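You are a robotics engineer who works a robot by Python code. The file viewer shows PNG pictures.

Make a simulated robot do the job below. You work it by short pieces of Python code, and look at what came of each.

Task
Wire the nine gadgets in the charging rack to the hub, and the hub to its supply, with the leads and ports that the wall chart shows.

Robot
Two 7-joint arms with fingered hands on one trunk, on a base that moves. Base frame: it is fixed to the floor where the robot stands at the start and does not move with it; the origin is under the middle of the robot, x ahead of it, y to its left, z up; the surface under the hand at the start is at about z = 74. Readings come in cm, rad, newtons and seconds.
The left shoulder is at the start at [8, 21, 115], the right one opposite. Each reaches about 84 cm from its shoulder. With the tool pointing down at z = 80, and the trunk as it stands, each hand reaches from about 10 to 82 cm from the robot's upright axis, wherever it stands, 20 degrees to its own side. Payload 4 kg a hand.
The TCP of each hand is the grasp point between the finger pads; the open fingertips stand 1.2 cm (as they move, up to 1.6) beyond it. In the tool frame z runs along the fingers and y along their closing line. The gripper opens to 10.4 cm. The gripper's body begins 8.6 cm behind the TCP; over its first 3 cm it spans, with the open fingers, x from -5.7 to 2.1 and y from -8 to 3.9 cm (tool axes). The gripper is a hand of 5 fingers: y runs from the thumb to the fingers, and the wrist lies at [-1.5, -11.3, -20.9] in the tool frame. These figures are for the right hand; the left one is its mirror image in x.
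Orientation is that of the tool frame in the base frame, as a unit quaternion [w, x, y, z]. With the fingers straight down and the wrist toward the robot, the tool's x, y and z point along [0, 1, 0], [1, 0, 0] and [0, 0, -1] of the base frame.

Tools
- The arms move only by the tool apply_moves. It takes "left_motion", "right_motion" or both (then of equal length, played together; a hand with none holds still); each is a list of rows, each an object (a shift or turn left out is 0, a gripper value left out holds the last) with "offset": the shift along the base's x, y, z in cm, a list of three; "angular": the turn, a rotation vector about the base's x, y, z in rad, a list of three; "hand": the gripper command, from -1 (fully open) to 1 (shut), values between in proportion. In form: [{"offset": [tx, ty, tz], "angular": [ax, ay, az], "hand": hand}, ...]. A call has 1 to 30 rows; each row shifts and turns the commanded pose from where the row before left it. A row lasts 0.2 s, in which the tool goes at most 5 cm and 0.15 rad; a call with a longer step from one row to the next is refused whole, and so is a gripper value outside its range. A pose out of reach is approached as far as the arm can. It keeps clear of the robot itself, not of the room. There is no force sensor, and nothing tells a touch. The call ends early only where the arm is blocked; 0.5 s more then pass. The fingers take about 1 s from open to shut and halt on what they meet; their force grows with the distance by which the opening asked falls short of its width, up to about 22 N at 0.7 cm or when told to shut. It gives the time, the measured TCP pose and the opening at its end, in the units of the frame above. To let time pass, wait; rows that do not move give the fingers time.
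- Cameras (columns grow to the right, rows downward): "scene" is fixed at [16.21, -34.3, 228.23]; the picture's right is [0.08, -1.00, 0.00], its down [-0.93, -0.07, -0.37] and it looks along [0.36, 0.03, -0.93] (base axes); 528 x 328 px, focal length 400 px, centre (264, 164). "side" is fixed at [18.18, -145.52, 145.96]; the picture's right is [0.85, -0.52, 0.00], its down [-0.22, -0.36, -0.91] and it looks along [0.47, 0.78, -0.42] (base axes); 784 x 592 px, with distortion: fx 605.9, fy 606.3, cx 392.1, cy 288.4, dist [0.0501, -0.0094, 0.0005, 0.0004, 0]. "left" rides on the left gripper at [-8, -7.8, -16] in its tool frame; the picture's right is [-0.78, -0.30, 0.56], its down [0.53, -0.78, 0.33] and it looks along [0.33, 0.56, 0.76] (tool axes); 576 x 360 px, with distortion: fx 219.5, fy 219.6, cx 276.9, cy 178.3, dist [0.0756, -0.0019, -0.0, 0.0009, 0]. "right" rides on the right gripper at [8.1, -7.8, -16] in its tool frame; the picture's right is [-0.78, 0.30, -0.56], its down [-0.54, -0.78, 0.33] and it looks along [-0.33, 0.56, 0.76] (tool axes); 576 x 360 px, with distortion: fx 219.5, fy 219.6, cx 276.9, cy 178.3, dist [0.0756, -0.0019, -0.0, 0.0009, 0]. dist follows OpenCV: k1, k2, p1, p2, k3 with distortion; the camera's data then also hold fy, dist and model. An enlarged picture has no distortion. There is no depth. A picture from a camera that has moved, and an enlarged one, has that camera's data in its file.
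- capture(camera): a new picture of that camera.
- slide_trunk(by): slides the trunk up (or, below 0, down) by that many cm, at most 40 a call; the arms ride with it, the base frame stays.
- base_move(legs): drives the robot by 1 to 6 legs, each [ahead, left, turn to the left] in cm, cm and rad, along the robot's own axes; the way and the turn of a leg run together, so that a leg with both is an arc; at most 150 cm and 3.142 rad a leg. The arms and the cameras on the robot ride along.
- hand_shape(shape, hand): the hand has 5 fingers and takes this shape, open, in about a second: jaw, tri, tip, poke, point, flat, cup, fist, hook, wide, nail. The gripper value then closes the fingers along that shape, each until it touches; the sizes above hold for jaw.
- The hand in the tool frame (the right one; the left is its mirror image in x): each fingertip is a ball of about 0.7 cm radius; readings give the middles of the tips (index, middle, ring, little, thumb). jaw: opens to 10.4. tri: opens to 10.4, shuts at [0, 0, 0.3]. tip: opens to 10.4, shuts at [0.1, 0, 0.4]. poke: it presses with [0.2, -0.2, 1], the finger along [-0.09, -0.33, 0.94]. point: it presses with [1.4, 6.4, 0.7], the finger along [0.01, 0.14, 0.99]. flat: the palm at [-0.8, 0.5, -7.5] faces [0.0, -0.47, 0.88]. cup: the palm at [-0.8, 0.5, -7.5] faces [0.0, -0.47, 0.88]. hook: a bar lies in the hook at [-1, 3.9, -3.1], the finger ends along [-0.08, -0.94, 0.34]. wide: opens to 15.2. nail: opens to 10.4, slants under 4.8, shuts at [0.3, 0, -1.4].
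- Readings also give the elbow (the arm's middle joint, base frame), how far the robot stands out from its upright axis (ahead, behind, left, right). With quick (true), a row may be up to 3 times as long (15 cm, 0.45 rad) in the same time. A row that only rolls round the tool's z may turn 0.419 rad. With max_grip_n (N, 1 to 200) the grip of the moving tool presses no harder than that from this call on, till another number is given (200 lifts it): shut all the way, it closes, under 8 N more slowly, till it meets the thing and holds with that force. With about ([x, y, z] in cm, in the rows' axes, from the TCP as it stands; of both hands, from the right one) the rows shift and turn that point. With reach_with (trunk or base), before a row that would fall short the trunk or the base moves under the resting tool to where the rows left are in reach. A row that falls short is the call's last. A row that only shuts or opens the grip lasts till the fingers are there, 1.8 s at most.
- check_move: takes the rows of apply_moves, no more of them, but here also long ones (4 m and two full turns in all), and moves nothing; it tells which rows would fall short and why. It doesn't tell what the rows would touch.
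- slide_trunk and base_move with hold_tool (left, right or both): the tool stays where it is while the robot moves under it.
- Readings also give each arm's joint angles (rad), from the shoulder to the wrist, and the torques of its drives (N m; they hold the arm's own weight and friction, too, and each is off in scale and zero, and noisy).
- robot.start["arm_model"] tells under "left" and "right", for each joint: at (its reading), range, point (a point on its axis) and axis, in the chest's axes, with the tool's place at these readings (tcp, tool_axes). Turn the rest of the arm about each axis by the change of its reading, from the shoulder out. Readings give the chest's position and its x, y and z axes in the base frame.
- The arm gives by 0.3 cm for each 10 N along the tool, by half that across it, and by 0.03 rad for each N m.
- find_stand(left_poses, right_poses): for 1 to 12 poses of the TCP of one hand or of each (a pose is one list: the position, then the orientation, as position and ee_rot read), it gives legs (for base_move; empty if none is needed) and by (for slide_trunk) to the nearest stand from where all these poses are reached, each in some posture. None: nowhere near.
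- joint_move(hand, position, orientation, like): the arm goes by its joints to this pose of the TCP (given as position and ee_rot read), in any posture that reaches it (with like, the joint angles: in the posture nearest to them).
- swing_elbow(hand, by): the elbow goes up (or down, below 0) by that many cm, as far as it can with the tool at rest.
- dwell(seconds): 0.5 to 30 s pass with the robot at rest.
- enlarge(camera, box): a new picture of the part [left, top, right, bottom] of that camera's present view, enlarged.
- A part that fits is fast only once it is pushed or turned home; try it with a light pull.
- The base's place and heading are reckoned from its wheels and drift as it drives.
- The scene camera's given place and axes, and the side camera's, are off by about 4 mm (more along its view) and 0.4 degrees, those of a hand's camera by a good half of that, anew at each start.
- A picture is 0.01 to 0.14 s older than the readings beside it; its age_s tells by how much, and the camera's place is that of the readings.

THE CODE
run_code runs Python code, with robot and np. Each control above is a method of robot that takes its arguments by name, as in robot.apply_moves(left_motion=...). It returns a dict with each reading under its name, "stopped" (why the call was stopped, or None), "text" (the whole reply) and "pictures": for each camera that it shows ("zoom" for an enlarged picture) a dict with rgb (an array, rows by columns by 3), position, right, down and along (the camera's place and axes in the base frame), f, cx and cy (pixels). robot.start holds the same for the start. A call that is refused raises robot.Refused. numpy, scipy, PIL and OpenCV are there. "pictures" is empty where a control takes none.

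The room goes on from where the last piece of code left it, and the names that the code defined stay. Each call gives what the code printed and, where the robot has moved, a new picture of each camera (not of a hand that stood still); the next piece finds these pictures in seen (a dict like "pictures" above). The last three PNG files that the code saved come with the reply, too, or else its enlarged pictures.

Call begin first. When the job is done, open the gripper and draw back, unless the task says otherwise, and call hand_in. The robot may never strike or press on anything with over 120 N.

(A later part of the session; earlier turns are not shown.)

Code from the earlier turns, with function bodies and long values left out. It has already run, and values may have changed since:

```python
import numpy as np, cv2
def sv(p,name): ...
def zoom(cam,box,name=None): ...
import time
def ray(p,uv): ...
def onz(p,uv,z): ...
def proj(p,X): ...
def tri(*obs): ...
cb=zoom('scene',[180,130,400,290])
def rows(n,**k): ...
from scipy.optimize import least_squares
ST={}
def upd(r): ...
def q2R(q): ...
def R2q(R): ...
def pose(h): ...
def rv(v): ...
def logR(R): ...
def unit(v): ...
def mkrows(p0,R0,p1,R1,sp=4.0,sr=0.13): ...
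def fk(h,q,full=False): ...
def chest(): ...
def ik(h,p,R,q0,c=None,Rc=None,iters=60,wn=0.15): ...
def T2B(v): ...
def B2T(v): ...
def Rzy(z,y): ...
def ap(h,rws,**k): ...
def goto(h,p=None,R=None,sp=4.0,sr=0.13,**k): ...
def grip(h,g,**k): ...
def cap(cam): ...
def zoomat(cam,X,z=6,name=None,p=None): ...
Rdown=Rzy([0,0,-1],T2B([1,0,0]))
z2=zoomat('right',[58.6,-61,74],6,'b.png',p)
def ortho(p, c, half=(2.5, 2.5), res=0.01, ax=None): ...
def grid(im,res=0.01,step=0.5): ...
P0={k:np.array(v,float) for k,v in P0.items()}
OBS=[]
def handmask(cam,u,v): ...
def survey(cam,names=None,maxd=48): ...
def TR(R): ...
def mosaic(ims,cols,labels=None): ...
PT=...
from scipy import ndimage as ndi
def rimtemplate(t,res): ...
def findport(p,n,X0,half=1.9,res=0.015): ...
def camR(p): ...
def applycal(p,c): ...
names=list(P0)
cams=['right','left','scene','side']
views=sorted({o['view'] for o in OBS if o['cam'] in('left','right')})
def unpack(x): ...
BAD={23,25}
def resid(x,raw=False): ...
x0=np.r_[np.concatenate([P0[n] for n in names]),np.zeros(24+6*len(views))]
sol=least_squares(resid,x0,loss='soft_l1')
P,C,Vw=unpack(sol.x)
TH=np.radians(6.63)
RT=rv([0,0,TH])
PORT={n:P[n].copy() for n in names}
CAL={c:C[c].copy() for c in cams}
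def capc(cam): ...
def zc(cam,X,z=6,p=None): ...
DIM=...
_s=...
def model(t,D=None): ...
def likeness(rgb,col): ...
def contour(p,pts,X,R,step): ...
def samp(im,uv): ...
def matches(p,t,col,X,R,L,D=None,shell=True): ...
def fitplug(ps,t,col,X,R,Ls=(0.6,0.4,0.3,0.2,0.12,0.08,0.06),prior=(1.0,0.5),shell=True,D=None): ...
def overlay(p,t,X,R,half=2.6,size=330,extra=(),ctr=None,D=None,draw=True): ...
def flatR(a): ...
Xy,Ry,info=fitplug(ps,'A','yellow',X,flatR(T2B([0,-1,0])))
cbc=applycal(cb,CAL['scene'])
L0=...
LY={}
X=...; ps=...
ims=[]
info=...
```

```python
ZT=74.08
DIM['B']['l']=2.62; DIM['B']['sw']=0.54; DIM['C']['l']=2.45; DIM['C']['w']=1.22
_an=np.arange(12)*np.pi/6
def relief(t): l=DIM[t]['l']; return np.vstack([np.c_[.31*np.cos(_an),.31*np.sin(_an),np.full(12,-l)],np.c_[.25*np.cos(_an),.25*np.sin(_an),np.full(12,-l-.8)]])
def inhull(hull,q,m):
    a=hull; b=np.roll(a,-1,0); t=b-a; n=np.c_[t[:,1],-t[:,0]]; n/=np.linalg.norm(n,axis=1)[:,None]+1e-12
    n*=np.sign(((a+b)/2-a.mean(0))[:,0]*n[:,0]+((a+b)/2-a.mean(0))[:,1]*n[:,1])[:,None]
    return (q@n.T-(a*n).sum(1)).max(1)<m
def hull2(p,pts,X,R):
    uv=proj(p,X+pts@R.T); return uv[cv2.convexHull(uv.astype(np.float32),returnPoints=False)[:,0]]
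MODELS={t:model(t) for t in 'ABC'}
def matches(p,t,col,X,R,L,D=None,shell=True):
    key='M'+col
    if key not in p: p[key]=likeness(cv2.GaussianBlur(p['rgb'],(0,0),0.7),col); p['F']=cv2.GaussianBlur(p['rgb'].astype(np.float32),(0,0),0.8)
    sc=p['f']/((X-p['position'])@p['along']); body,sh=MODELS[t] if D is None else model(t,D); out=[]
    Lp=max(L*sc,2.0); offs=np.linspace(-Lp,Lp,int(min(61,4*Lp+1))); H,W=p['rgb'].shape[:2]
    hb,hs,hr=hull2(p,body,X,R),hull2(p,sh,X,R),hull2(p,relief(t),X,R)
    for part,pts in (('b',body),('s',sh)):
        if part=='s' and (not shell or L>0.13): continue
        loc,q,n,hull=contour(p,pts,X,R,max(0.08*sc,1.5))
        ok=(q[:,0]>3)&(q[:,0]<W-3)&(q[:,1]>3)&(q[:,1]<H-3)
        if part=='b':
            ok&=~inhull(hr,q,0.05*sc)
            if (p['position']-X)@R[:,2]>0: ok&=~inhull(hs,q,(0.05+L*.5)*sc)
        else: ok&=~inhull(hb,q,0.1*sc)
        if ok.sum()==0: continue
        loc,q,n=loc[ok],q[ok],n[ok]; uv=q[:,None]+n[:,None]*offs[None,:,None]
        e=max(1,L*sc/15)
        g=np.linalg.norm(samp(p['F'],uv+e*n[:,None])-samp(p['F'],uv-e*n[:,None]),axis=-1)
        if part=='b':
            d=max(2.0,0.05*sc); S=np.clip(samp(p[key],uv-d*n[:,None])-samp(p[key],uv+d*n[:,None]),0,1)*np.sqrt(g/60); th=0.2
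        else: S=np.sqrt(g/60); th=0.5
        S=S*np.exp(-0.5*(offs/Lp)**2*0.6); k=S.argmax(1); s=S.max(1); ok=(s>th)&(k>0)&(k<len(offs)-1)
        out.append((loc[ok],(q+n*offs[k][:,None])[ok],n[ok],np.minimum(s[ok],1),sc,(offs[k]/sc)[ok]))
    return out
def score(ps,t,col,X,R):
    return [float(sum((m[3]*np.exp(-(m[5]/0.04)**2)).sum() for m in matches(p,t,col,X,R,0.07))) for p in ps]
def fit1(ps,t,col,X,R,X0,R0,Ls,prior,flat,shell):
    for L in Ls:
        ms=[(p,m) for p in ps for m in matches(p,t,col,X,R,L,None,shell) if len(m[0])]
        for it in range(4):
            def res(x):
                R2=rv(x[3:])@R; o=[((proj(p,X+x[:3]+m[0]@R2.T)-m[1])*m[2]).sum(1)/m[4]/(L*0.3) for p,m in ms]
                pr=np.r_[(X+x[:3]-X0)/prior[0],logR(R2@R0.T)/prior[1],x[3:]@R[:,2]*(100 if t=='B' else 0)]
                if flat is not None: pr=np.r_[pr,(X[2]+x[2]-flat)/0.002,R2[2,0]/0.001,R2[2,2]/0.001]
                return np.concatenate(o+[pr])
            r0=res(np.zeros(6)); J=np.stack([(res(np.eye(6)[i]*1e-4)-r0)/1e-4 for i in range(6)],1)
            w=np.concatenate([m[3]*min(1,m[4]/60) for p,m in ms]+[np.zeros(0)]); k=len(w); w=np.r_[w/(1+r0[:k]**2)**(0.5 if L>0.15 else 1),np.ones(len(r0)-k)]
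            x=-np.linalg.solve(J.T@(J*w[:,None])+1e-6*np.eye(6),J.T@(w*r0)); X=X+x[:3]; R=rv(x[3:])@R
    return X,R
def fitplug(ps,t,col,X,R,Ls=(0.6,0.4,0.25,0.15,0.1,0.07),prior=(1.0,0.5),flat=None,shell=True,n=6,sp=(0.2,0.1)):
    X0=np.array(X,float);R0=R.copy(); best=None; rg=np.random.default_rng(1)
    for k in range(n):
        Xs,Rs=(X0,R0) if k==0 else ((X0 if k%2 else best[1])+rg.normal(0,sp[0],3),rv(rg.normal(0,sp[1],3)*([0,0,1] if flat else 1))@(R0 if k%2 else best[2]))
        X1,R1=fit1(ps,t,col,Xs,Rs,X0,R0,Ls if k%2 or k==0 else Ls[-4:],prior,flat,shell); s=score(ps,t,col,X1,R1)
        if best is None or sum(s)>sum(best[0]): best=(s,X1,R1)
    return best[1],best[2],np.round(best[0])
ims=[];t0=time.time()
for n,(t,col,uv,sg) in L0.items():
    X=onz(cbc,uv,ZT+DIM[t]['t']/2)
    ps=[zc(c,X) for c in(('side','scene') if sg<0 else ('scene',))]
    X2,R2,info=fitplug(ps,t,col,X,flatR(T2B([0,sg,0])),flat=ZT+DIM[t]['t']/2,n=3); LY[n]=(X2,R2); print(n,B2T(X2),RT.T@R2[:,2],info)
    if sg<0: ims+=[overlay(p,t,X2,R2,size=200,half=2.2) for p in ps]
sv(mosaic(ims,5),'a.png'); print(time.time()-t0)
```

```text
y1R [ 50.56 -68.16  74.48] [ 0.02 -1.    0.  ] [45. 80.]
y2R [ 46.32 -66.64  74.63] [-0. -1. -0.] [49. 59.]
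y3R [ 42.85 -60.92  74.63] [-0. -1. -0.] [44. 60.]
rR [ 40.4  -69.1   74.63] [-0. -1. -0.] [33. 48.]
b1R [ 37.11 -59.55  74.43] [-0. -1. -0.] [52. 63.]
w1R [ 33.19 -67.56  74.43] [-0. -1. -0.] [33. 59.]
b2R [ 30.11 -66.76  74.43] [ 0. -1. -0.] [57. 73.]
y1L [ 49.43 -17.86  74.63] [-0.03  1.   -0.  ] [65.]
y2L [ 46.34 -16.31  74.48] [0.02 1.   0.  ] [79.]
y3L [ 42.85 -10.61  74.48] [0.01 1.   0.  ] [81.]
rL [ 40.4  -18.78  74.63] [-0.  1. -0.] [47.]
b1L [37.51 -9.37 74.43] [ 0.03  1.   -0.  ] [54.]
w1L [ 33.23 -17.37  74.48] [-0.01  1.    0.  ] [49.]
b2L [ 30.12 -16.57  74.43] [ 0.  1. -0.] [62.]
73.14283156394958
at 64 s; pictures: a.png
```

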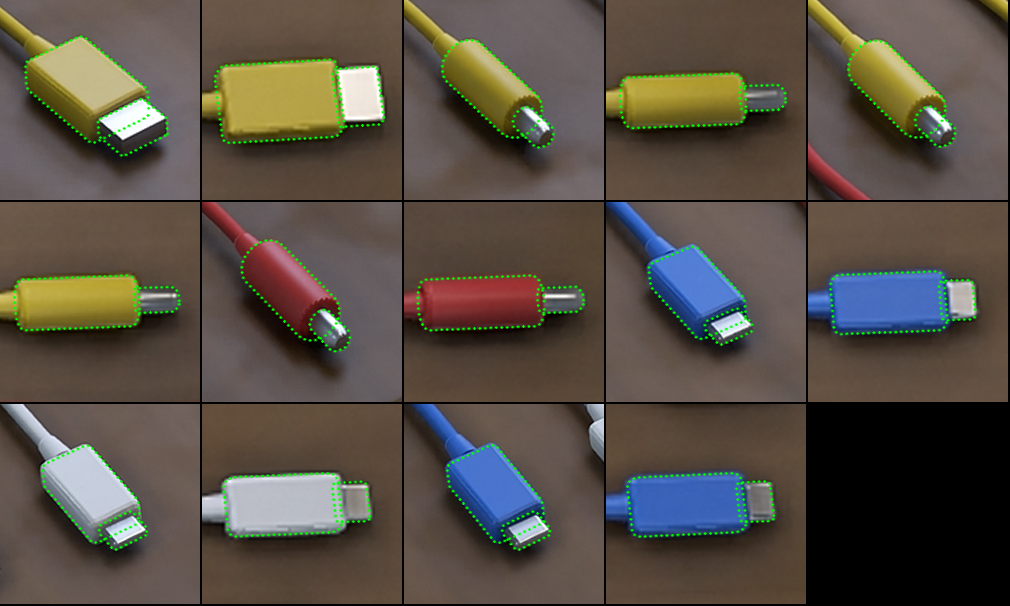

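```python
def goto(h,p=None,R=None,sp=4.0,sr=0.13,**k):
    p0,R0=pose(h)
    if p is None:p=p0
    if R is None:R=R0
    r=ap(h,mkrows(p0,R0,p,R,sp,sr),**k)
    p1,R1=pose(h); e=np.array(p)-p1; w=logR(R@R1.T)
    if np.linalg.norm(e)>0.8 or np.linalg.norm(w)>0.04: print('goto err',h,e,w,[l for l in r['text'].split('\n') if 'short' in l or 'block' in l or 'reach' in l])
    return r
def fine(h,p,R,tol=0.07,n=3,sp=4.0,verbose=False):
    goto(h,p,R,sp)
    for i in range(n):
        p1,R1=pose(h); e=np.array(p)-p1; w=logR(R@R1.T)
        if verbose: print('  fine',e,w)
        if np.linalg.norm(e)<tol and np.linalg.norm(w)<0.01 or np.linalg.norm(e)>1.5: break
        goto(h,p,R)
    return np.array(p)-pose(h)[0]
def shift(h,d,sp=4.0,**k):
    d=np.array(d,float); n=int(max(1,np.ceil(np.linalg.norm(d)/sp))); return ap(h,[{'offset':(d/n).tolist()}]*n,**k)
ZZ=np.array([0,0,1.]); TIPZ=0.33
def pickpose(h,X,Rp,beta=45,back=1.5,hgt=0.7,flip=False,zt=None):
    a=unit([Rp[0,2],Rp[1,2],0]); b=np.radians(beta); z=np.sin(b)*a-np.cos(b)*ZZ
    y=np.cross(ZZ,a)*(1 if h=='right' else -1)*(-1 if flip else 1)
    R=Rzy(z,y); c=X-back*a; c[2]=(ZT if zt is None else zt)+hgt
    return c-TIPZ*z,R
def chk(h,p,R):
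    p0,R0=pose(h); r=robot.check_move(**{h+'_motion':[{'offset':(np.array(p)-p0).tolist(),'angular':logR(R@R0.T).tolist()}]}); return r['text'].split('\n'+h+' fingertips')[0]
def tips(h):
    p,R=pose(h); f=np.array(ST[h+'_fingertips']); return p+R@f[0],p+R@f[4]
pg,Rg=pickpose('right',*LY['y1R'])
print(chk('right',pg+[0,0,6],Rg))
goto('right',pg+[0,0,9],Rg)
print(fine('right',pg+[0,0,1.6],Rg,verbose=True)); print(ST['right_joint angles'],ST['right_elbow'],ST['right_opening'],ST['right_fingertips'])
ps=[zc(c,pg,4) for c in('right','side','scene')]
sv(np.hstack([overlay(p,'A',*LY['y1R'],half=4,size=400,extra=tips('right')) for p in ps]),'a.png')
```

```text
every row is in reach
  fine [-0.09  0.16 -0.08] [-0.  0. -0.]
  fine [-0.02 -0.15 -0.03] [-0.  0. -0.]
  fine [-0.01 -0.1   0.02] [-0.    0.    0.01]
[0.07 0.08 0.03]
[1.464, 0.798, -1.97, 1.792, -0.251, -1.278, 0.473] [22.09, -67.7, 94.54] 2.97 [[-0.01, 2.23, 0.39], [-0.88, -0.38, -4.67], [-2.5, -0.7, -5.54], [-3.59, -0.75, -6.1], [-0.06, -2.42, 0.31]]
at 69 s; pictures: scene, right, side, a.png
```

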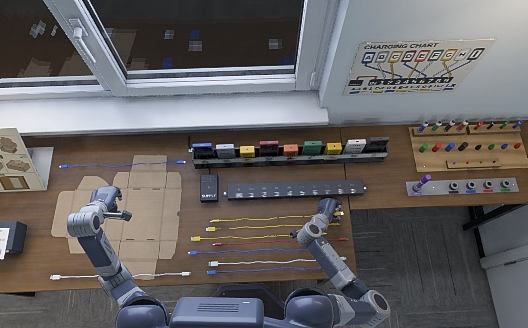

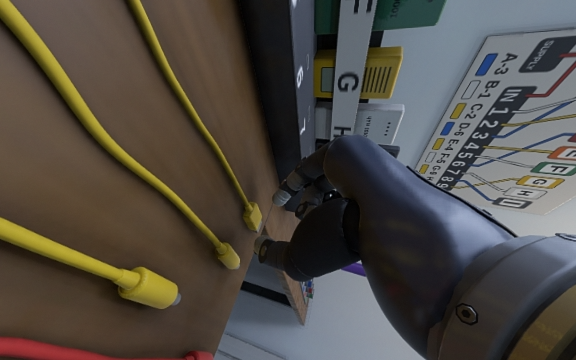

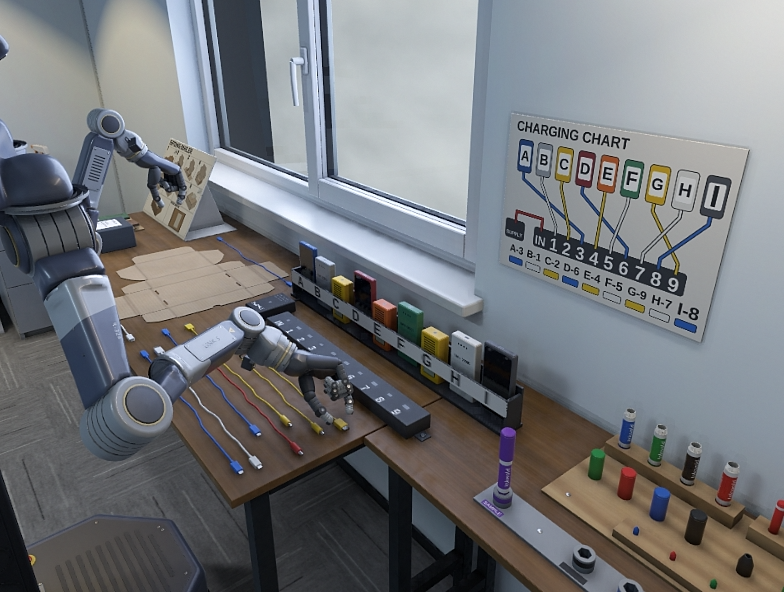

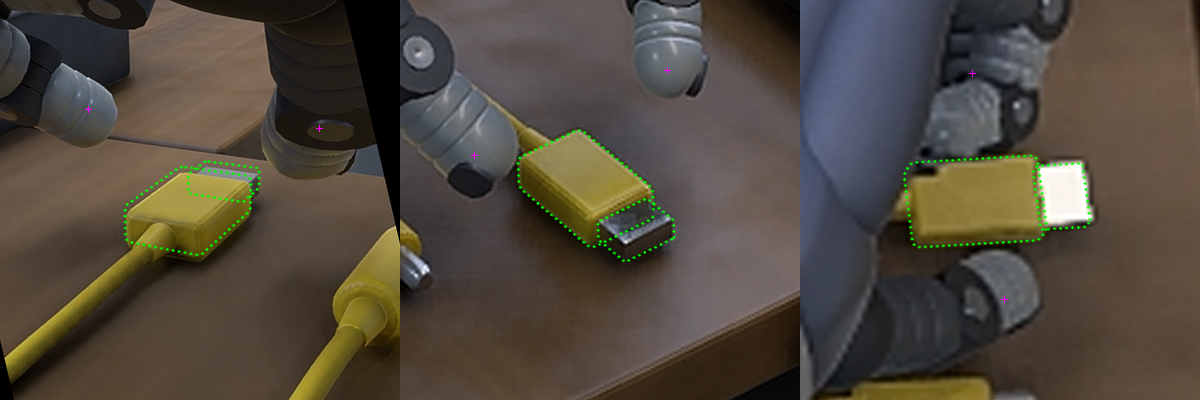

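```python
print(fine('right',pg+[0,0,0.03],Rg,sp=0.8,n=1,verbose=True)); print(ST['right_joint torques'],[B2T(x) for x in tips('right')])
grip('right',0.6,max_grip_n=22); grip('right',1.0)
print(ST['right_opening'],ST['right_fingertips'],B2T(pose('right')[0]),ST['right_joint torques'])
ps=[zc(c,pg,6) for c in('right','side')]
ims=[overlay(p,'A',*LY['y1R'],half=3,size=400,extra=tips('right')) for p in ps]
p0,R0=pose('right'); HX=R0.T@(LY['y1R'][0]-p0); HR=R0.T@LY['y1R'][1]
shift('right',[0,0,3],sp=0.8)
p1,R1=pose('right'); ps=[zc(c,p1,6) for c in('right','side')]
X2,R2,info=fitplug(ps,'A','yellow',p1+R1@HX,R1@HR,n=3); print(info,HX,R1.T@(X2-p1),np.degrees(logR(R1.T@R2@HR.T)),ST['right_opening'])
ims+=[overlay(p,'A',X2,R2,half=3,size=400,extra=tips('right')) for p in ps]
sv(mosaic(ims,2),'a.png')
```

```text
fine [ 0.02 -0.1  -0.02] [-0. -0. -0.]
[-0.2  -0.07 -0.01]
[-1.47, 5.83, 3.6, 3.17, -0.94, -0.04, 0.25] [array([ 52.97, -66.63,  74.8 ]), array([ 48.32, -66.67,  74.85])]
0.73 [[0.04, 1.29, 0.47], [-0.79, -0.38, -4.81], [-2.56, -0.63, -5.65], [-3.57, -0.77, -6.22], [-0.01, -1.37, 0.27]] [ 50.77 -66.36  75.07] [-1.45, 5.59, 2.74, 2.04, -0.42, -0.16, 0.16]
[10.  0.] [-0.85 -0.24  1.69] [-0.53 -0.15  1.41] [10.53  5.98  2.53] 0.02
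at 75 s; pictures: scene, right, side, a.png
```

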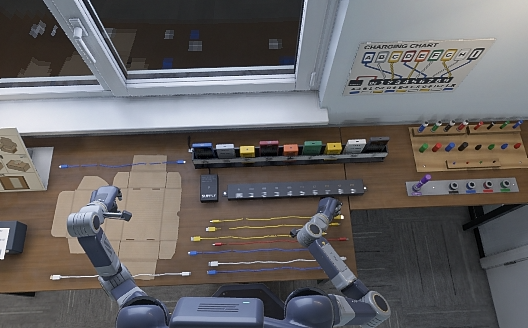

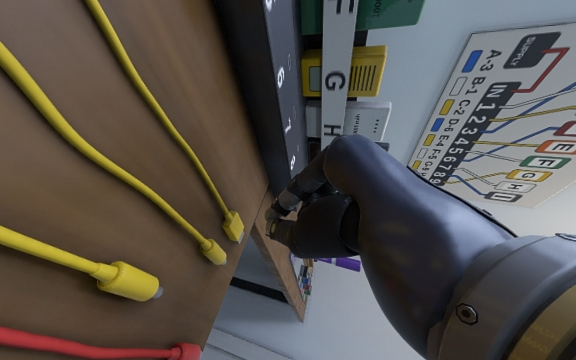

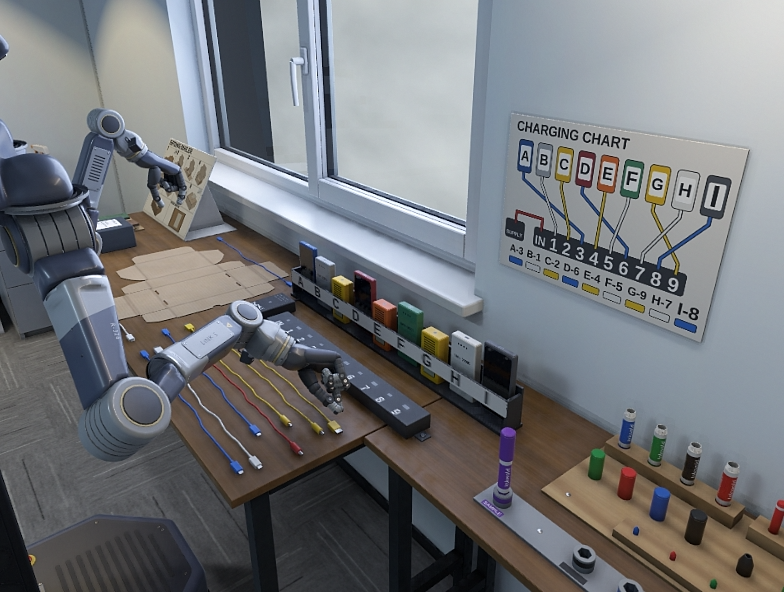

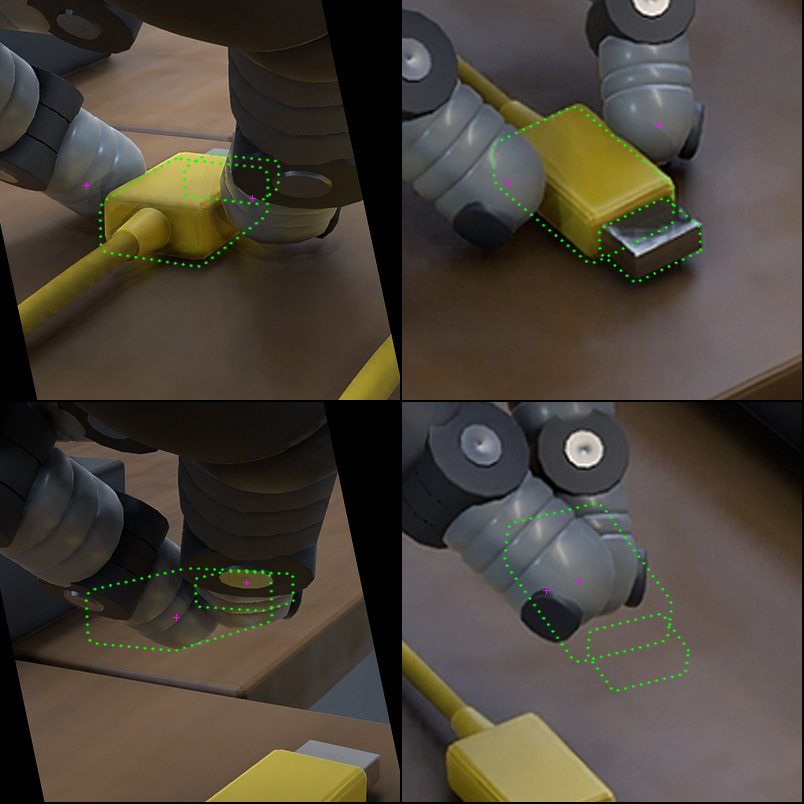

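```python
grip('right',0.42)
def lying(t,col,X,a,cams=('side','scene'),n=2,zt=None):
    fl=(ZT if zt is None else zt)+DIM[t]['t']/2; X=np.array([X[0],X[1],fl])
    ps=[zc(c,X) for c in cams]
    X2,R2,info=fitplug(ps,t,col,X,flatR(a),flat=fl,n=n); print('lying',B2T(X2),RT.T@R2[:,2],info)
    return X2,R2,ps
X2,R2,ps=lying('A','yellow',LY['y1R'][0],LY['y1R'][1][:,2],cams=('side',)); LY['y1R']=(X2,R2)
pg,Rg=pickpose('right',X2,R2)
fine('right',pg+[0,0,0.5],Rg,sp=1,n=1)
for i in range(4):
    shift('right',[0,0,-0.25]); print(B2T(pose('right')[0]-pg),ST['right_joint torques'],[B2T(x) for x in tips('right')],ST['right_fingertips'][0],ST['right_fingertips'][4])
ims=[overlay(zc(c,pg,6),'A',*LY['y1R'],half=3,size=400,extra=tips('right'),draw=False) for c in('right','side')]
grip('right',1.0,max_grip_n=6)
print(ST['right_opening'],ST['right_fingertips'],B2T(pose('right')[0]-pg),ST['right_joint torques'])
ims+=[overlay(zc(c,pg,6),'A',*LY['y1R'],half=3,size=400,extra=tips('right'),draw=False) for c in('right','side')]
shift('right',[0,0,1.2],sp=0.3)
print(ST['right_opening'],ST['right_fingertips'],B2T(pose('right')[0]-pg))
ims+=[overlay(zc(c,pg,6),'A',*LY['y1R'],half=3,size=400,extra=tips('right'),draw=False) for c in('right','side')]
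sv(np.hstack([np.vstack(ims[i:i+2]) for i in(0,2,4)]),'a.png')
```

```text
lying [ 51.   -66.91  74.48] [ 0.98 -0.19  0.  ] [16.]
[-0.13  0.04  0.3 ] [-1.61, 9.21, 3.99, 1.09, 0.37, 0.16, 0.22] [array([ 49.93, -64.42,  75.01]), array([ 48.93, -68.86,  75.17])] [-0.03, 2.22, 0.45] [-0.05, -2.33, 0.25]
[0.15 0.25 0.31] [-1.5, 9.21, 3.18, 0.98, 0.38, 0.04, 0.33] [array([ 50.2 , -64.21,  75.03]), array([ 49.27, -68.65,  75.16])] [-0.03, 2.22, 0.45] [-0.09, -2.32, 0.3]
[0.08 0.1  0.24] [-2.23, 8.67, 1.78, 0.29, 0.15, 0.12, 0.45] [array([ 50.14, -64.36,  74.95]), array([ 49.27, -68.84,  75.15])] [-0.03, 2.22, 0.45] [-0.18, -2.34, 0.32]
[-0.    0.12  0.02] [-1.63, 7.64, 0.21, 0.08, -0.12, -0.08, 0.53] [array([ 50.06, -64.34,  74.73]), array([ 49.19, -68.82,  74.94])] [-0.03, 2.22, 0.45] [-0.18, -2.34, 0.32]
1.79 [[0.15, 1.27, 0.35], [-0.77, -0.27, -4.86], [-2.51, -0.69, -5.62], [-3.62, -0.78, -6.42], [-0.22, -1.92, 0.19]] [0.24 0.24 0.1 ] [-1.01, 8.43, 0.08, -2.2, -0.36, -0.48, 0.38]
0.15 [[0.15, 0.17, 0.28], [-0.98, -0.44, -5.22], [-2.5, -0.71, -6.04], [-3.62, -0.8, -6.67], [0.04, -0.91, 0.18]] [0.14 0.13 0.77]
at 90 s; pictures: scene, right, side, a.png
```

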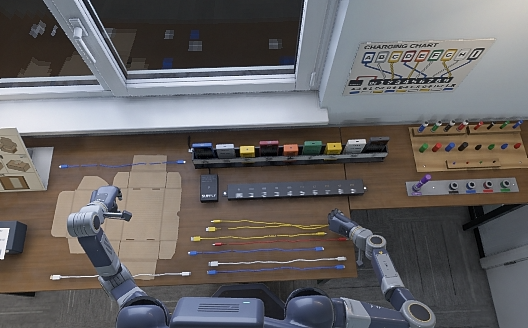

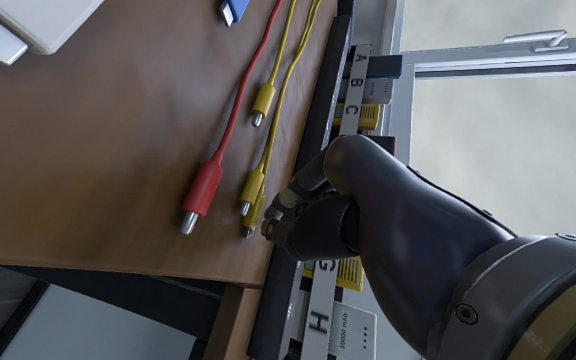

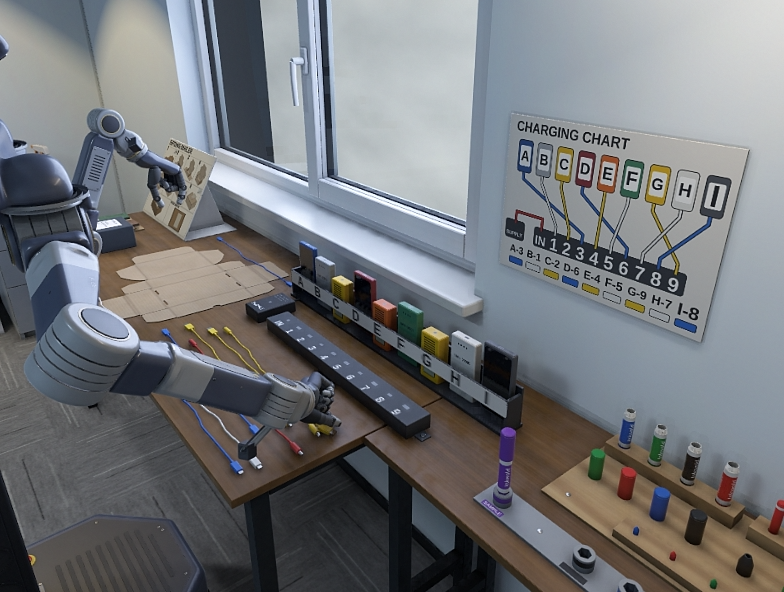

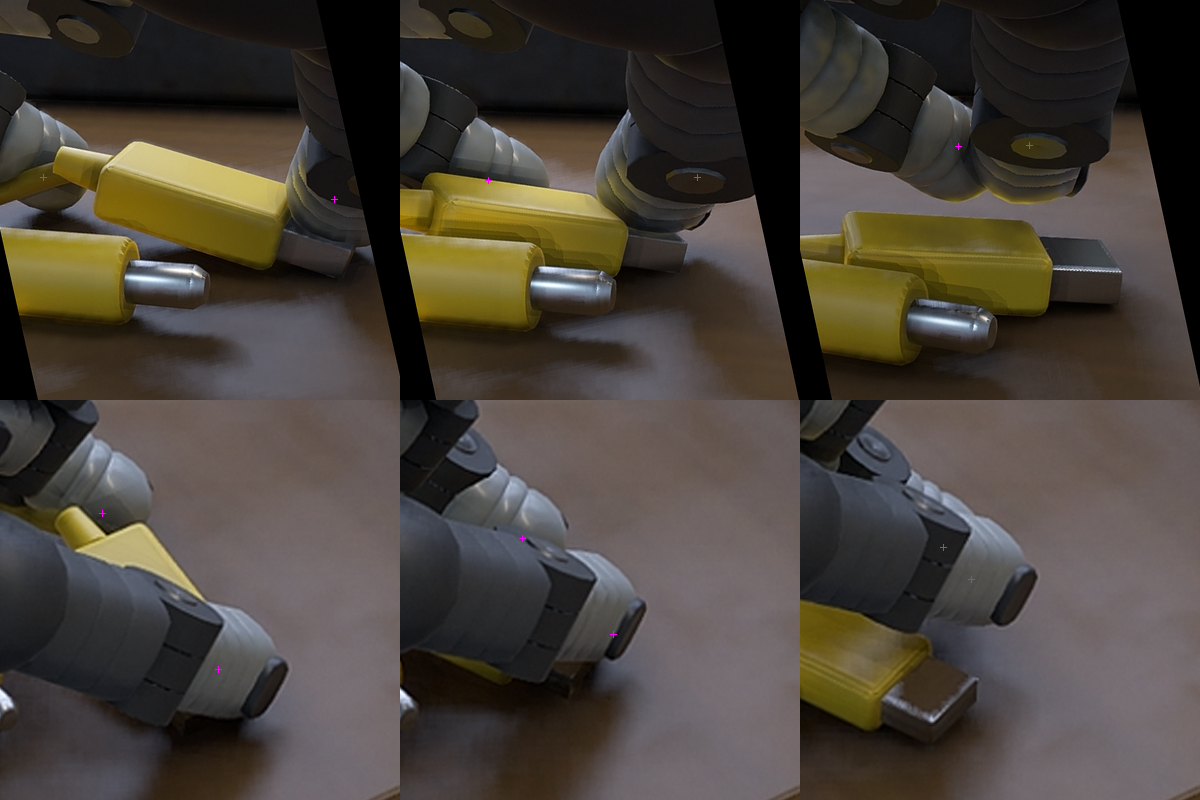

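```python
shift('right',[0,0,8]); grip('right',0.42)
goto('right',T2B([50,-77,86]),Rdown)
def findlying(t,col,Xc,rad=5,cam='scene',p=None,zt=None,a0=None,da=np.pi):
    # coarse search over place and heading in a rectified picture
    z=(ZT if zt is None else zt)+DIM[t]['t']*0.6; c=np.array([Xc[0],Xc[1],z]); res=0.05
    if p is None: p=zc(cam,c)
    M=likeness(ortho(p,c,(rad+2.5,rad+2.5),res),col); D=DIM[t]; n=int(2.8/res); a,b=np.meshgrid(np.arange(-n,n+1)*res,-np.arange(-n,n+1)*res); best=(-9,)
    for an in np.arange(0,360,6):
        d=np.array([np.cos(np.radians(an)),np.sin(np.radians(an))]); dv=d[0]*T2B([0,-1,0])+d[1]*T2B([1,0,0])
        if a0 is not None and np.arccos(np.clip(dv@unit(a0),-1,1))>da: continue
        s=a*d[0]+b*d[1]; w=np.abs(-a*d[1]+b*d[0])
        ins=(np.abs(s)<D['l']/2)&(w<D['w']/2); tail=(s<-D['l']/2)&(s>-D['l']/2-1.0)&(w<0.25); out=(np.abs(s)<D['l']/2+0.7)&(w<D['w']/2+0.6)&~ins&~tail
        K=ins/ins.sum()+0.25*tail/tail.sum()-out/out.sum()
        S=cv2.filter2D(M,-1,K.astype(np.float32),borderType=cv2.BORDER_CONSTANT); m=int(2.5/res); S[:m]=S[-m:]=S[:,:m]=S[:,-m:]=-9
        j,i=np.unravel_index(S.argmax(),S.shape)
        if S[j,i]>best[0]:
            cc=(S.shape[0]-1)/2; best=(S[j,i],c+(i-cc)*res*T2B([0,-1,0])-(j-cc)*res*T2B([1,0,0])+dv*D['l']/2,dv)
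    return best
def locate(t,col,Xc,rad=4,cams=('scene','side'),zt=None,a0=None,da=np.pi,name='a.png'):
    s,X,a=findlying(t,col,Xc,rad,cams[0],zt=zt,a0=a0,da=da)
    X2,R2,ps=lying(t,col,X,a,cams,zt=zt); print('coarse',round(float(s),2))
    sv(np.hstack([overlay(p,t,X2,R2,half=3,size=280) for p in ps]),name)
    return X2,R2
LY['y1R']=locate('A','yellow',T2B([49,-67,74]),cams=('scene','side','right'))
```

```text
goto err right [ 0.11 -0.24  0.17] [ 0.02  0.02 -0.05] ["right hand out of reach, approached as far as the arm can: row 12 (row 12: the arm would meet the robot's body; short by 0.4 cm and 0.052 rad)"]
lying [ 47.77 -67.7   74.48] [ 0.35 -0.94 -0.  ] [ 15.   6. 125.]
coarse 0.93
at 97 s; pictures: scene, right, side, a.png
```

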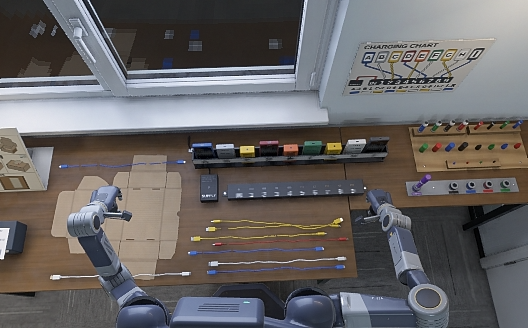

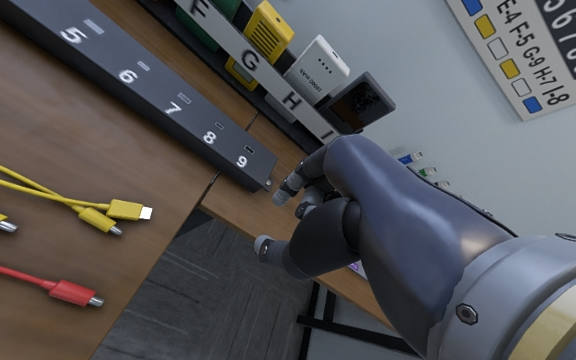

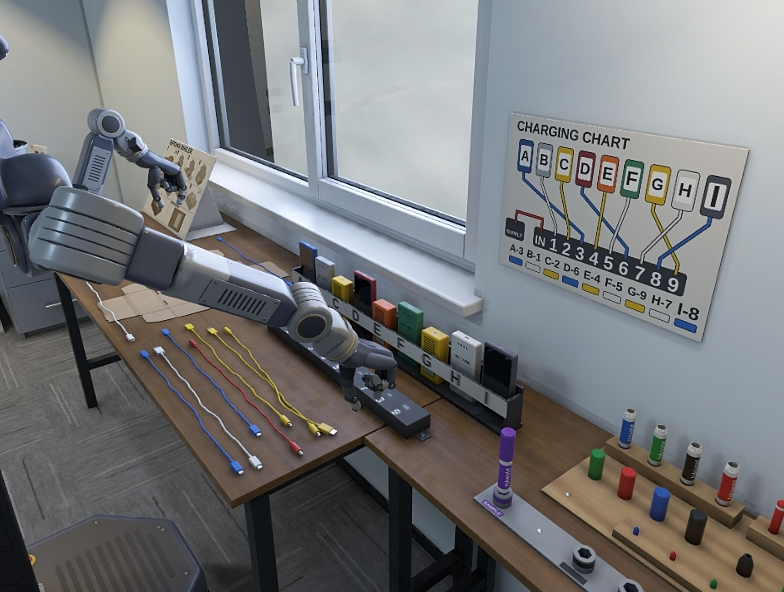

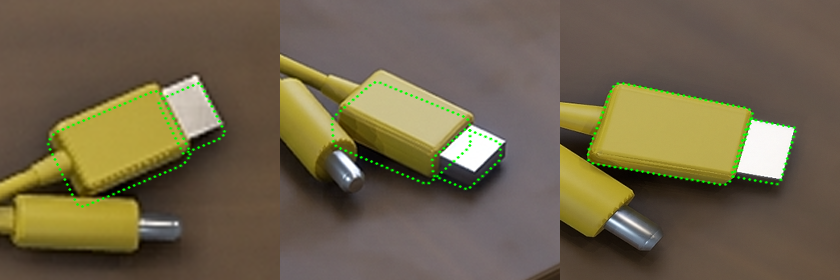

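```python
for n in '789':
    q=zc('right',PORT[n]); X,uv,s=findport(q,n,PORT[n]); print(n,B2T(X-PORT[n]),s)
print(ST['right_joint angles'],ST['right_elbow'])
r=upd(robot.swing_elbow(hand='right',by=-14)); print(ST['right_joint angles'],ST['right_elbow'])
X2,R2=LY['y3L']; pg,Rg=pickpose('left',X2,R2)
print(chk('left',pg+[0,0,8],Rg))
goto('left',pg+[0,0,9],Rg); grip('left',0.45)
fine('left',pg+[0,0,1.4],Rg,n=2); print(ST['left_joint angles'],ST['left_elbow'],ST['left_opening'],ST['left_fingertips'])
ps=[zc(c,pg,5) for c in('left','side','scene')]
sv(np.hstack([overlay(p,'A',X2,R2,half=3.5,size=400,extra=tips('left')) for p in ps]),'a.png')
```

```text
7 [-0.1   0.01  0.  ] 223.13714599609375
8 [-0.09 -0.02  0.  ] 241.1388397216797
9 [-0.1  -0.03  0.  ] 296.0244445800781
[1.536, 1.81, -2.159, 1.552, -1.009, 0.363, 2.735] [21.84, -74.89, 123.05]
[1.688, 1.381, -1.688, 1.55, -1.655, 0.796, 2.927] [17.21, -75.69, 109.95]
every row is in reach
[0.314, -0.002, -1.152, 1.752, -0.976, -1.672, 0.389] [12.11, -2.89, 85.12] 2.62 [[-0.01, 2.13, 0.39], [0.91, -0.44, -4.71], [2.51, -0.72, -5.49], [3.61, -0.81, -6.25], [-0.02, -2.24, 0.26]]
at 103 s; pictures: scene, left, side, a.png
```

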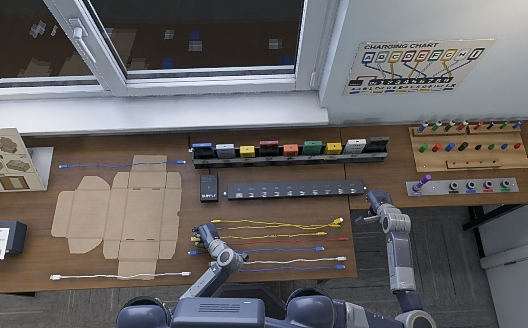

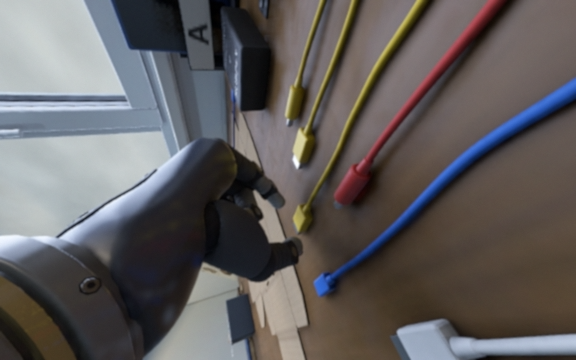

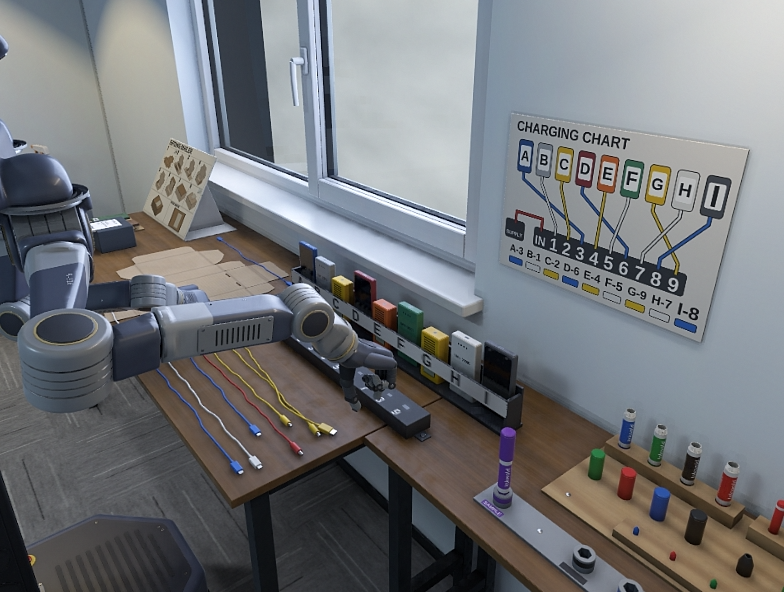

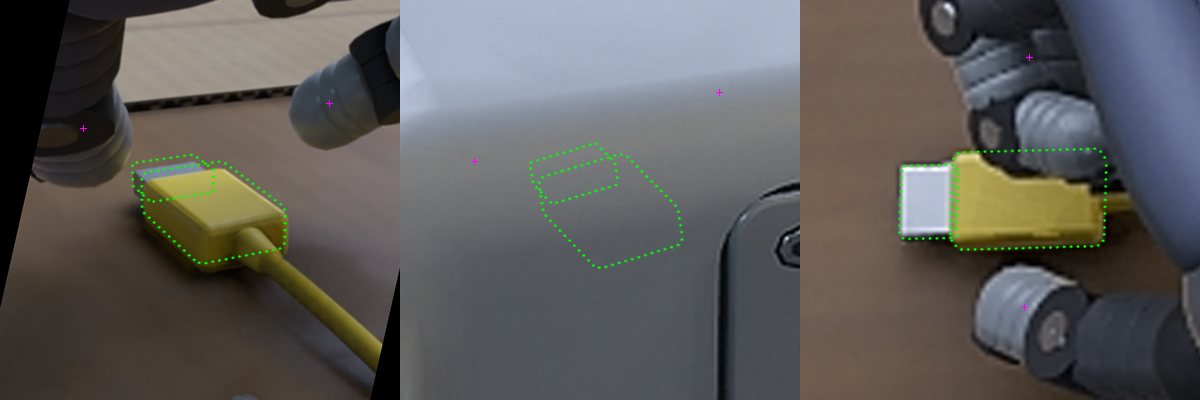

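```python
h='left'; cz=pose(h)[0][2]-pg[2]
for d in [0.6,0.4,0.3,0.2,0.2,0.2]:
    shift(h,[0,0,-d]); cz-=d; print(round(cz,2),B2T(pose(h)[0]-pg),ST[h+'_joint torques'],[round(x[2]-ZT,2) for x in tips(h)])
V=lambda:overlay(zc(h,pg,6),'A',X2,R2,half=2.6,size=400,extra=tips(h),draw=False)
ims=[V()]
grip(h,1.0,max_grip_n=5)
print(ST[h+'_opening'],ST[h+'_fingertips'],B2T(pose(h)[0]-pg))
ims+=[V()]
shift(h,[0,0,2.0],sp=0.5)
print(ST[h+'_opening'],ST[h+'_fingertips'],B2T(pose(h)[0]-pg))
ims+=[V()]
sv(np.hstack(ims),'a.png')
```

```text
0.89 [-0.17  0.04  0.91] [-0.16, 2.6, -0.33, 5.67, -1.06, 0.18, 0.05] [np.float64(1.55), np.float64(1.65)]
0.49 [-0.18  0.1   0.55] [-0.2, 2.21, -0.36, 5.44, -1.08, 0.25, 0.09] [np.float64(1.19), np.float64(1.29)]
0.19 [-0.13  0.21  0.29] [0.0, 2.22, -0.38, 5.29, -1.05, 0.23, 0.08] [np.float64(0.92), np.float64(1.04)]
-0.01 [-0.06  0.09  0.12] [0.26, 1.74, -0.03, 4.64, -0.69, 0.13, 0.03] [np.float64(0.82), np.float64(0.88)]
-0.21 [-0.03  0.11  0.03] [0.15, 0.38, -0.28, 3.78, -0.05, -0.08, 0.09] [np.float64(0.74), np.float64(0.8)]
-0.41 [-0.04 -0.02 -0.05] [0.12, 0.16, -0.09, 3.2, 0.45, 0.43, 0.16] [np.float64(0.65), np.float64(0.82)]
2.3 [[-0.05, 1.55, 0.28], [0.8, -0.43, -5.27], [2.47, -0.7, -6.12], [3.65, -0.75, -6.6], [0.02, -1.36, 0.2]] [-0.01  0.17  0.02]
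1.59 [[-0.15, 1.5, 0.41], [0.78, -0.32, -5.44], [2.51, -0.61, -6.1], [3.59, -0.68, -6.7], [0.01, -1.24, 0.24]] [-0.12  0.03  1.66]
at 109 s; pictures: scene, left, side, a.png
```

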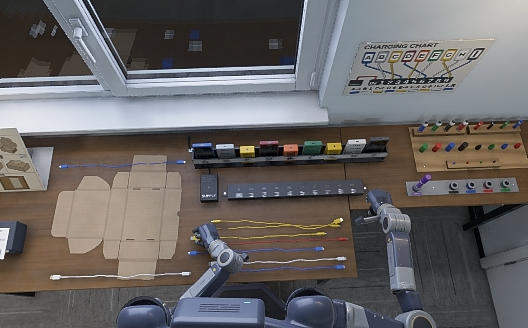

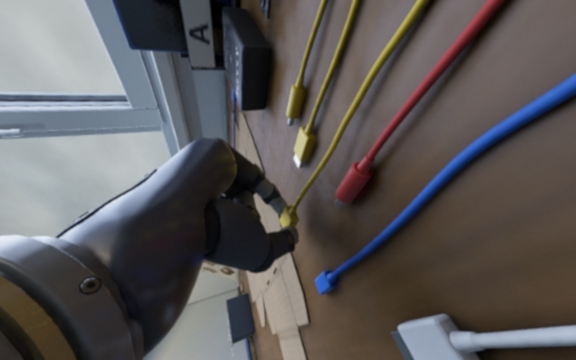

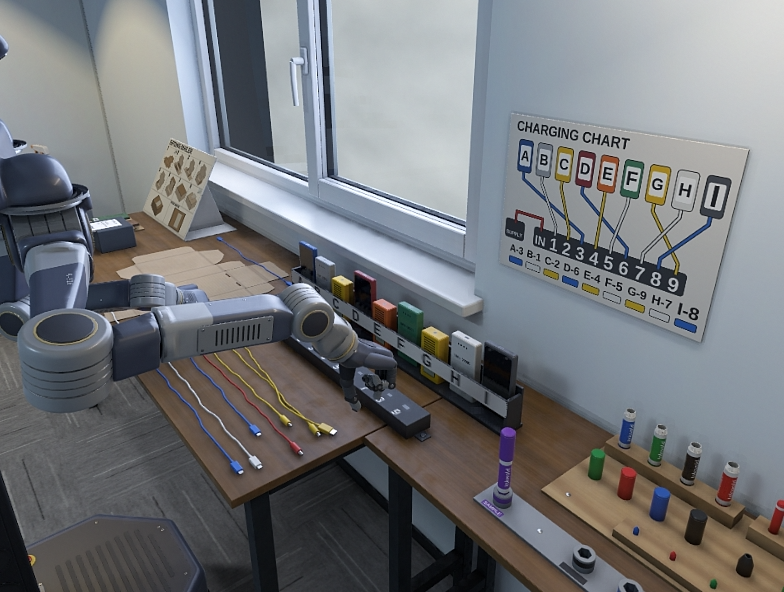

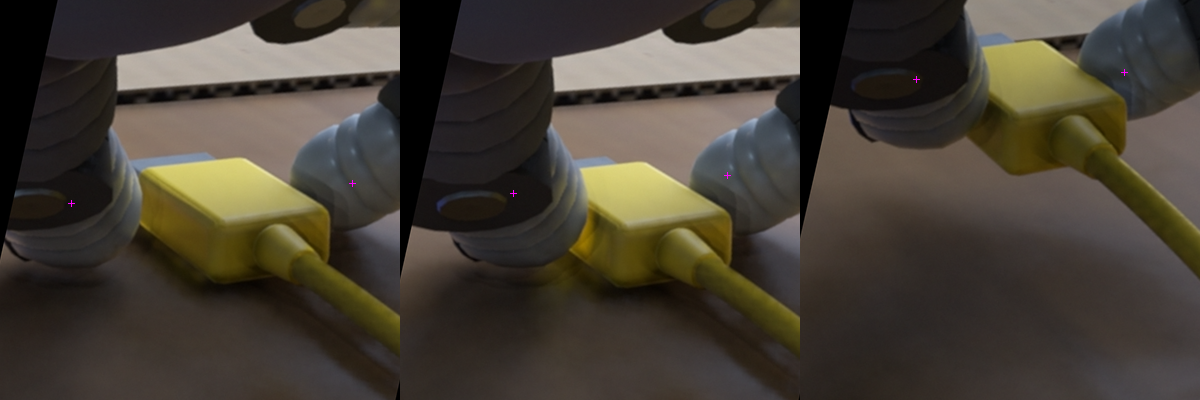

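```python
def V(c=None): 
    p1,R1=pose(h); return overlay(zc(c or h,p1,6),'A',X2,R2,half=2.2,size=300,extra=tips(h),draw=False,ctr=p1+R1@[0,0,0.4])
ims=[V()]
upd(robot.dwell(seconds=10)); ims+=[V()]; print(ST[h+'_opening'],ST[h+'_fingertips'][0],ST[h+'_fingertips'][4])
for F in (8,12):
    grip(h,1.0,max_grip_n=F); upd(robot.dwell(seconds=4)); ims+=[V()]; print(F,ST[h+'_opening'],ST[h+'_fingertips'][0],ST[h+'_fingertips'][4])
sv(np.hstack(ims),'a.png')
```

```text
1.55 [-0.15, 1.5, 0.41] [0.0, -1.18, 0.34]
8 1.65 [-0.04, 1.46, 0.44] [0.14, -1.17, 0.14]
12 1.46 [-0.04, 1.46, 0.44] [0.06, -1.18, 0.22]
at 128 s; pictures: scene, side, a.png
```

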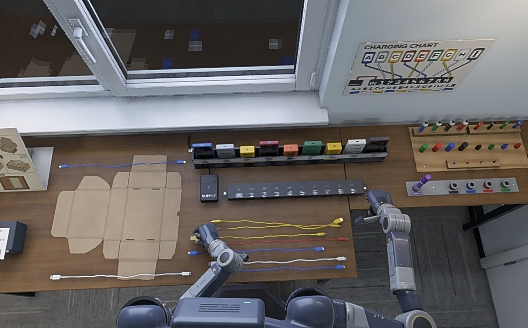

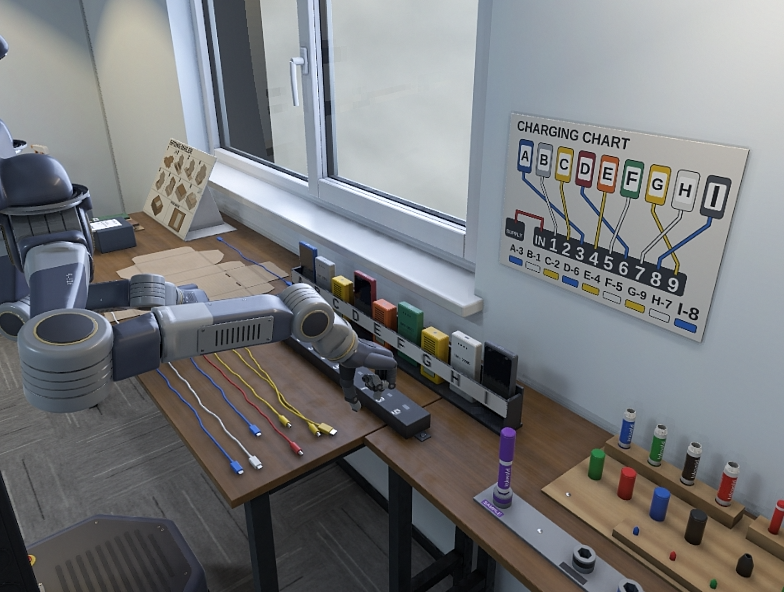

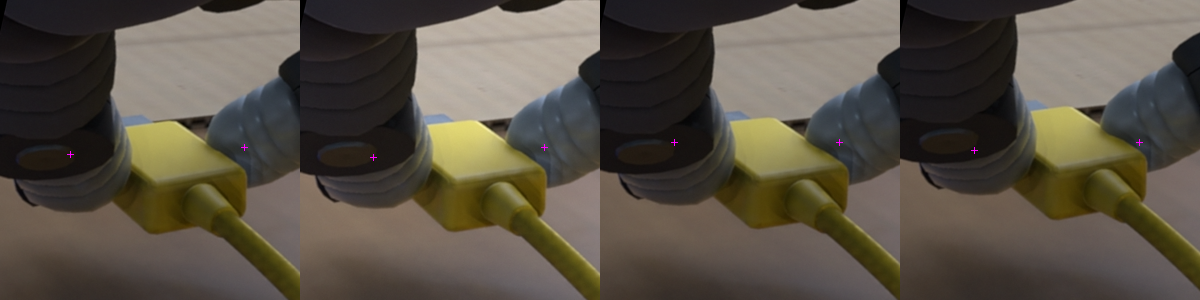

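```python
RW=np.eye(3); TW=np.zeros(3)
def pose(h): return RW@np.array(ST[h+'_position'],float)+TW, RW@q2R(ST[h+'_ee_rot'])
def chest(): return RW@np.array(ST['chest position'])+TW,RW@np.array(ST['chest axes']).T
def ap(h,rws,**k):
    out=None; rws=[{a:((RW.T@np.array(b)).tolist() if a in('offset','angular') else b) for a,b in r.items()} for r in rws]
    for i in range(0,len(rws),30):
        out=upd(robot.apply_moves(**{h+'_motion':rws[i:i+30]},**k))
        if out['stopped']: print('STOPPED',out['stopped']); break
    return out
def towo(p,cam):
    q=applycal(p,CAL[cam]); q['cam']=cam
    if cam in('left','right'):
        q['position']=RW@q['position']+TW
        for k in('right','down','along'): q[k]=RW@q[k]
    return q
def capc(cam): return towo(cap(cam),cam)
def zc(cam,X,z=6,p=None):
    if p is None: p=capc(cam)
    return towo(zoomat(cam,X,z,None,p),cam)
def jmove(h,p,R,like=None):
    k={} if like is None else {'like':[float(x) for x in like]}
    return upd(robot.joint_move(hand=h,position=(RW.T@(np.array(p)-TW)).tolist(),orientation=R2q(RW.T@R),**k))
def insR(h,beta=45,yaw=0):
    b=np.radians(90-beta); return RT@rv([0,0,yaw])@Rzy([np.sin(b),0,-np.cos(b)],[0,-1 if h=='right' else 1,0])
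QN={'right':np.array([1.2,0.9,-0.9,1.7,0.6,-1.5,0.0]),'left':np.array([0.3,0.7,-0.6,1.7,-0.6,-1.5,0.0])}
def bestik(h,p,R,c=None,Rc=None,n=3,q0=None):
    best=None; rg=np.random.default_rng(0)
    for k in range(n):
        q,e,m,pts=ik(h,p,R,(QN[h] if q0 is None else np.array(q0))+(rg.normal(0,0.6,7) if k else 0),c,Rc); sc=m if e<0.3 else -e
        if best is None or sc>best[0]: best=(float(sc),q,pts)
    return best
for bu in(5,9):
 for z,U in((79,61),(91.5,75.3)):
  for cz in (108,115,122):
    print(bu,z,cz,[round(bestik('right',T2B([U,dv,z]),insR('right'),T2B([bu,0,cz]),RT,n=2)[0],2) for dv in(10,5,0,-10,-20,-30,-40,-50)])
goto('right',T2B([48,-65,108]),Rdown)
jmove('right',T2B([42,-62,112]),Rdown,like=[1.276,0.951,-0.517,2.004,1.025,-2.0,0.021]); print(ST['right_joint angles'],ST['right_elbow'])
```

```text
5 79 108 [0.3, 0.31, 0.32, 0.33, 0.43, 0.6, 0.79, 0.94]
5 79 115 [0.15, 0.32, 0.39, 0.43, 0.56, 0.78, 0.99, 1.04]
5 79 122 [-11.66, 0.08, 0.21, 0.37, 0.51, 0.72, 0.97, 1.07]
5 91.5 108 [-19.46, 0.05, 0.4, 0.41, 0.45, 0.53, 0.65, 0.81]
5 91.5 115 [-24.67, -9.47, 0.42, 0.5, 0.56, 0.65, 0.79, 0.95]
5 91.5 122 [-34.4, -11.17, 0.19, 0.59, 0.68, 0.8, 0.95, 0.83]
9 79 108 [0.26, 0.27, 0.26, 0.26, 0.38, 0.6, 0.73, 0.88]
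9 79 115 [0.22, 0.32, 0.32, 0.35, 0.53, 0.81, 0.88, 0.95]
9 79 122 [-1.75, 0.13, 0.23, 0.35, 0.51, 0.78, 1.0, 0.96]
9 91.5 108 [-4.11, 0.32, 0.33, 0.36, 0.39, 0.45, 0.57, 0.73]
9 91.5 115 [-12.18, 0.41, 0.4, 0.43, 0.49, 0.59, 0.72, 0.89]
9 91.5 122 [-14.32, 0.21, 0.44, 0.53, 0.61, 0.73, 0.89, 1.05]
goto err right [-0.86  3.4   5.95] [ 0.01  0.01 -0.01] ['right hand out of reach, approached as far as the arm can: row 6 (row 6: joint 6, 7 at its end (1 is at the shoulder); short by 3.5 cm and 0.017 rad)']
[1.616, 1.634, -0.806, 1.986, 1.682, -1.651, 0.433] [19.78, -75.82, 115.37]
at 136 s; pictures: scene, right, side
```

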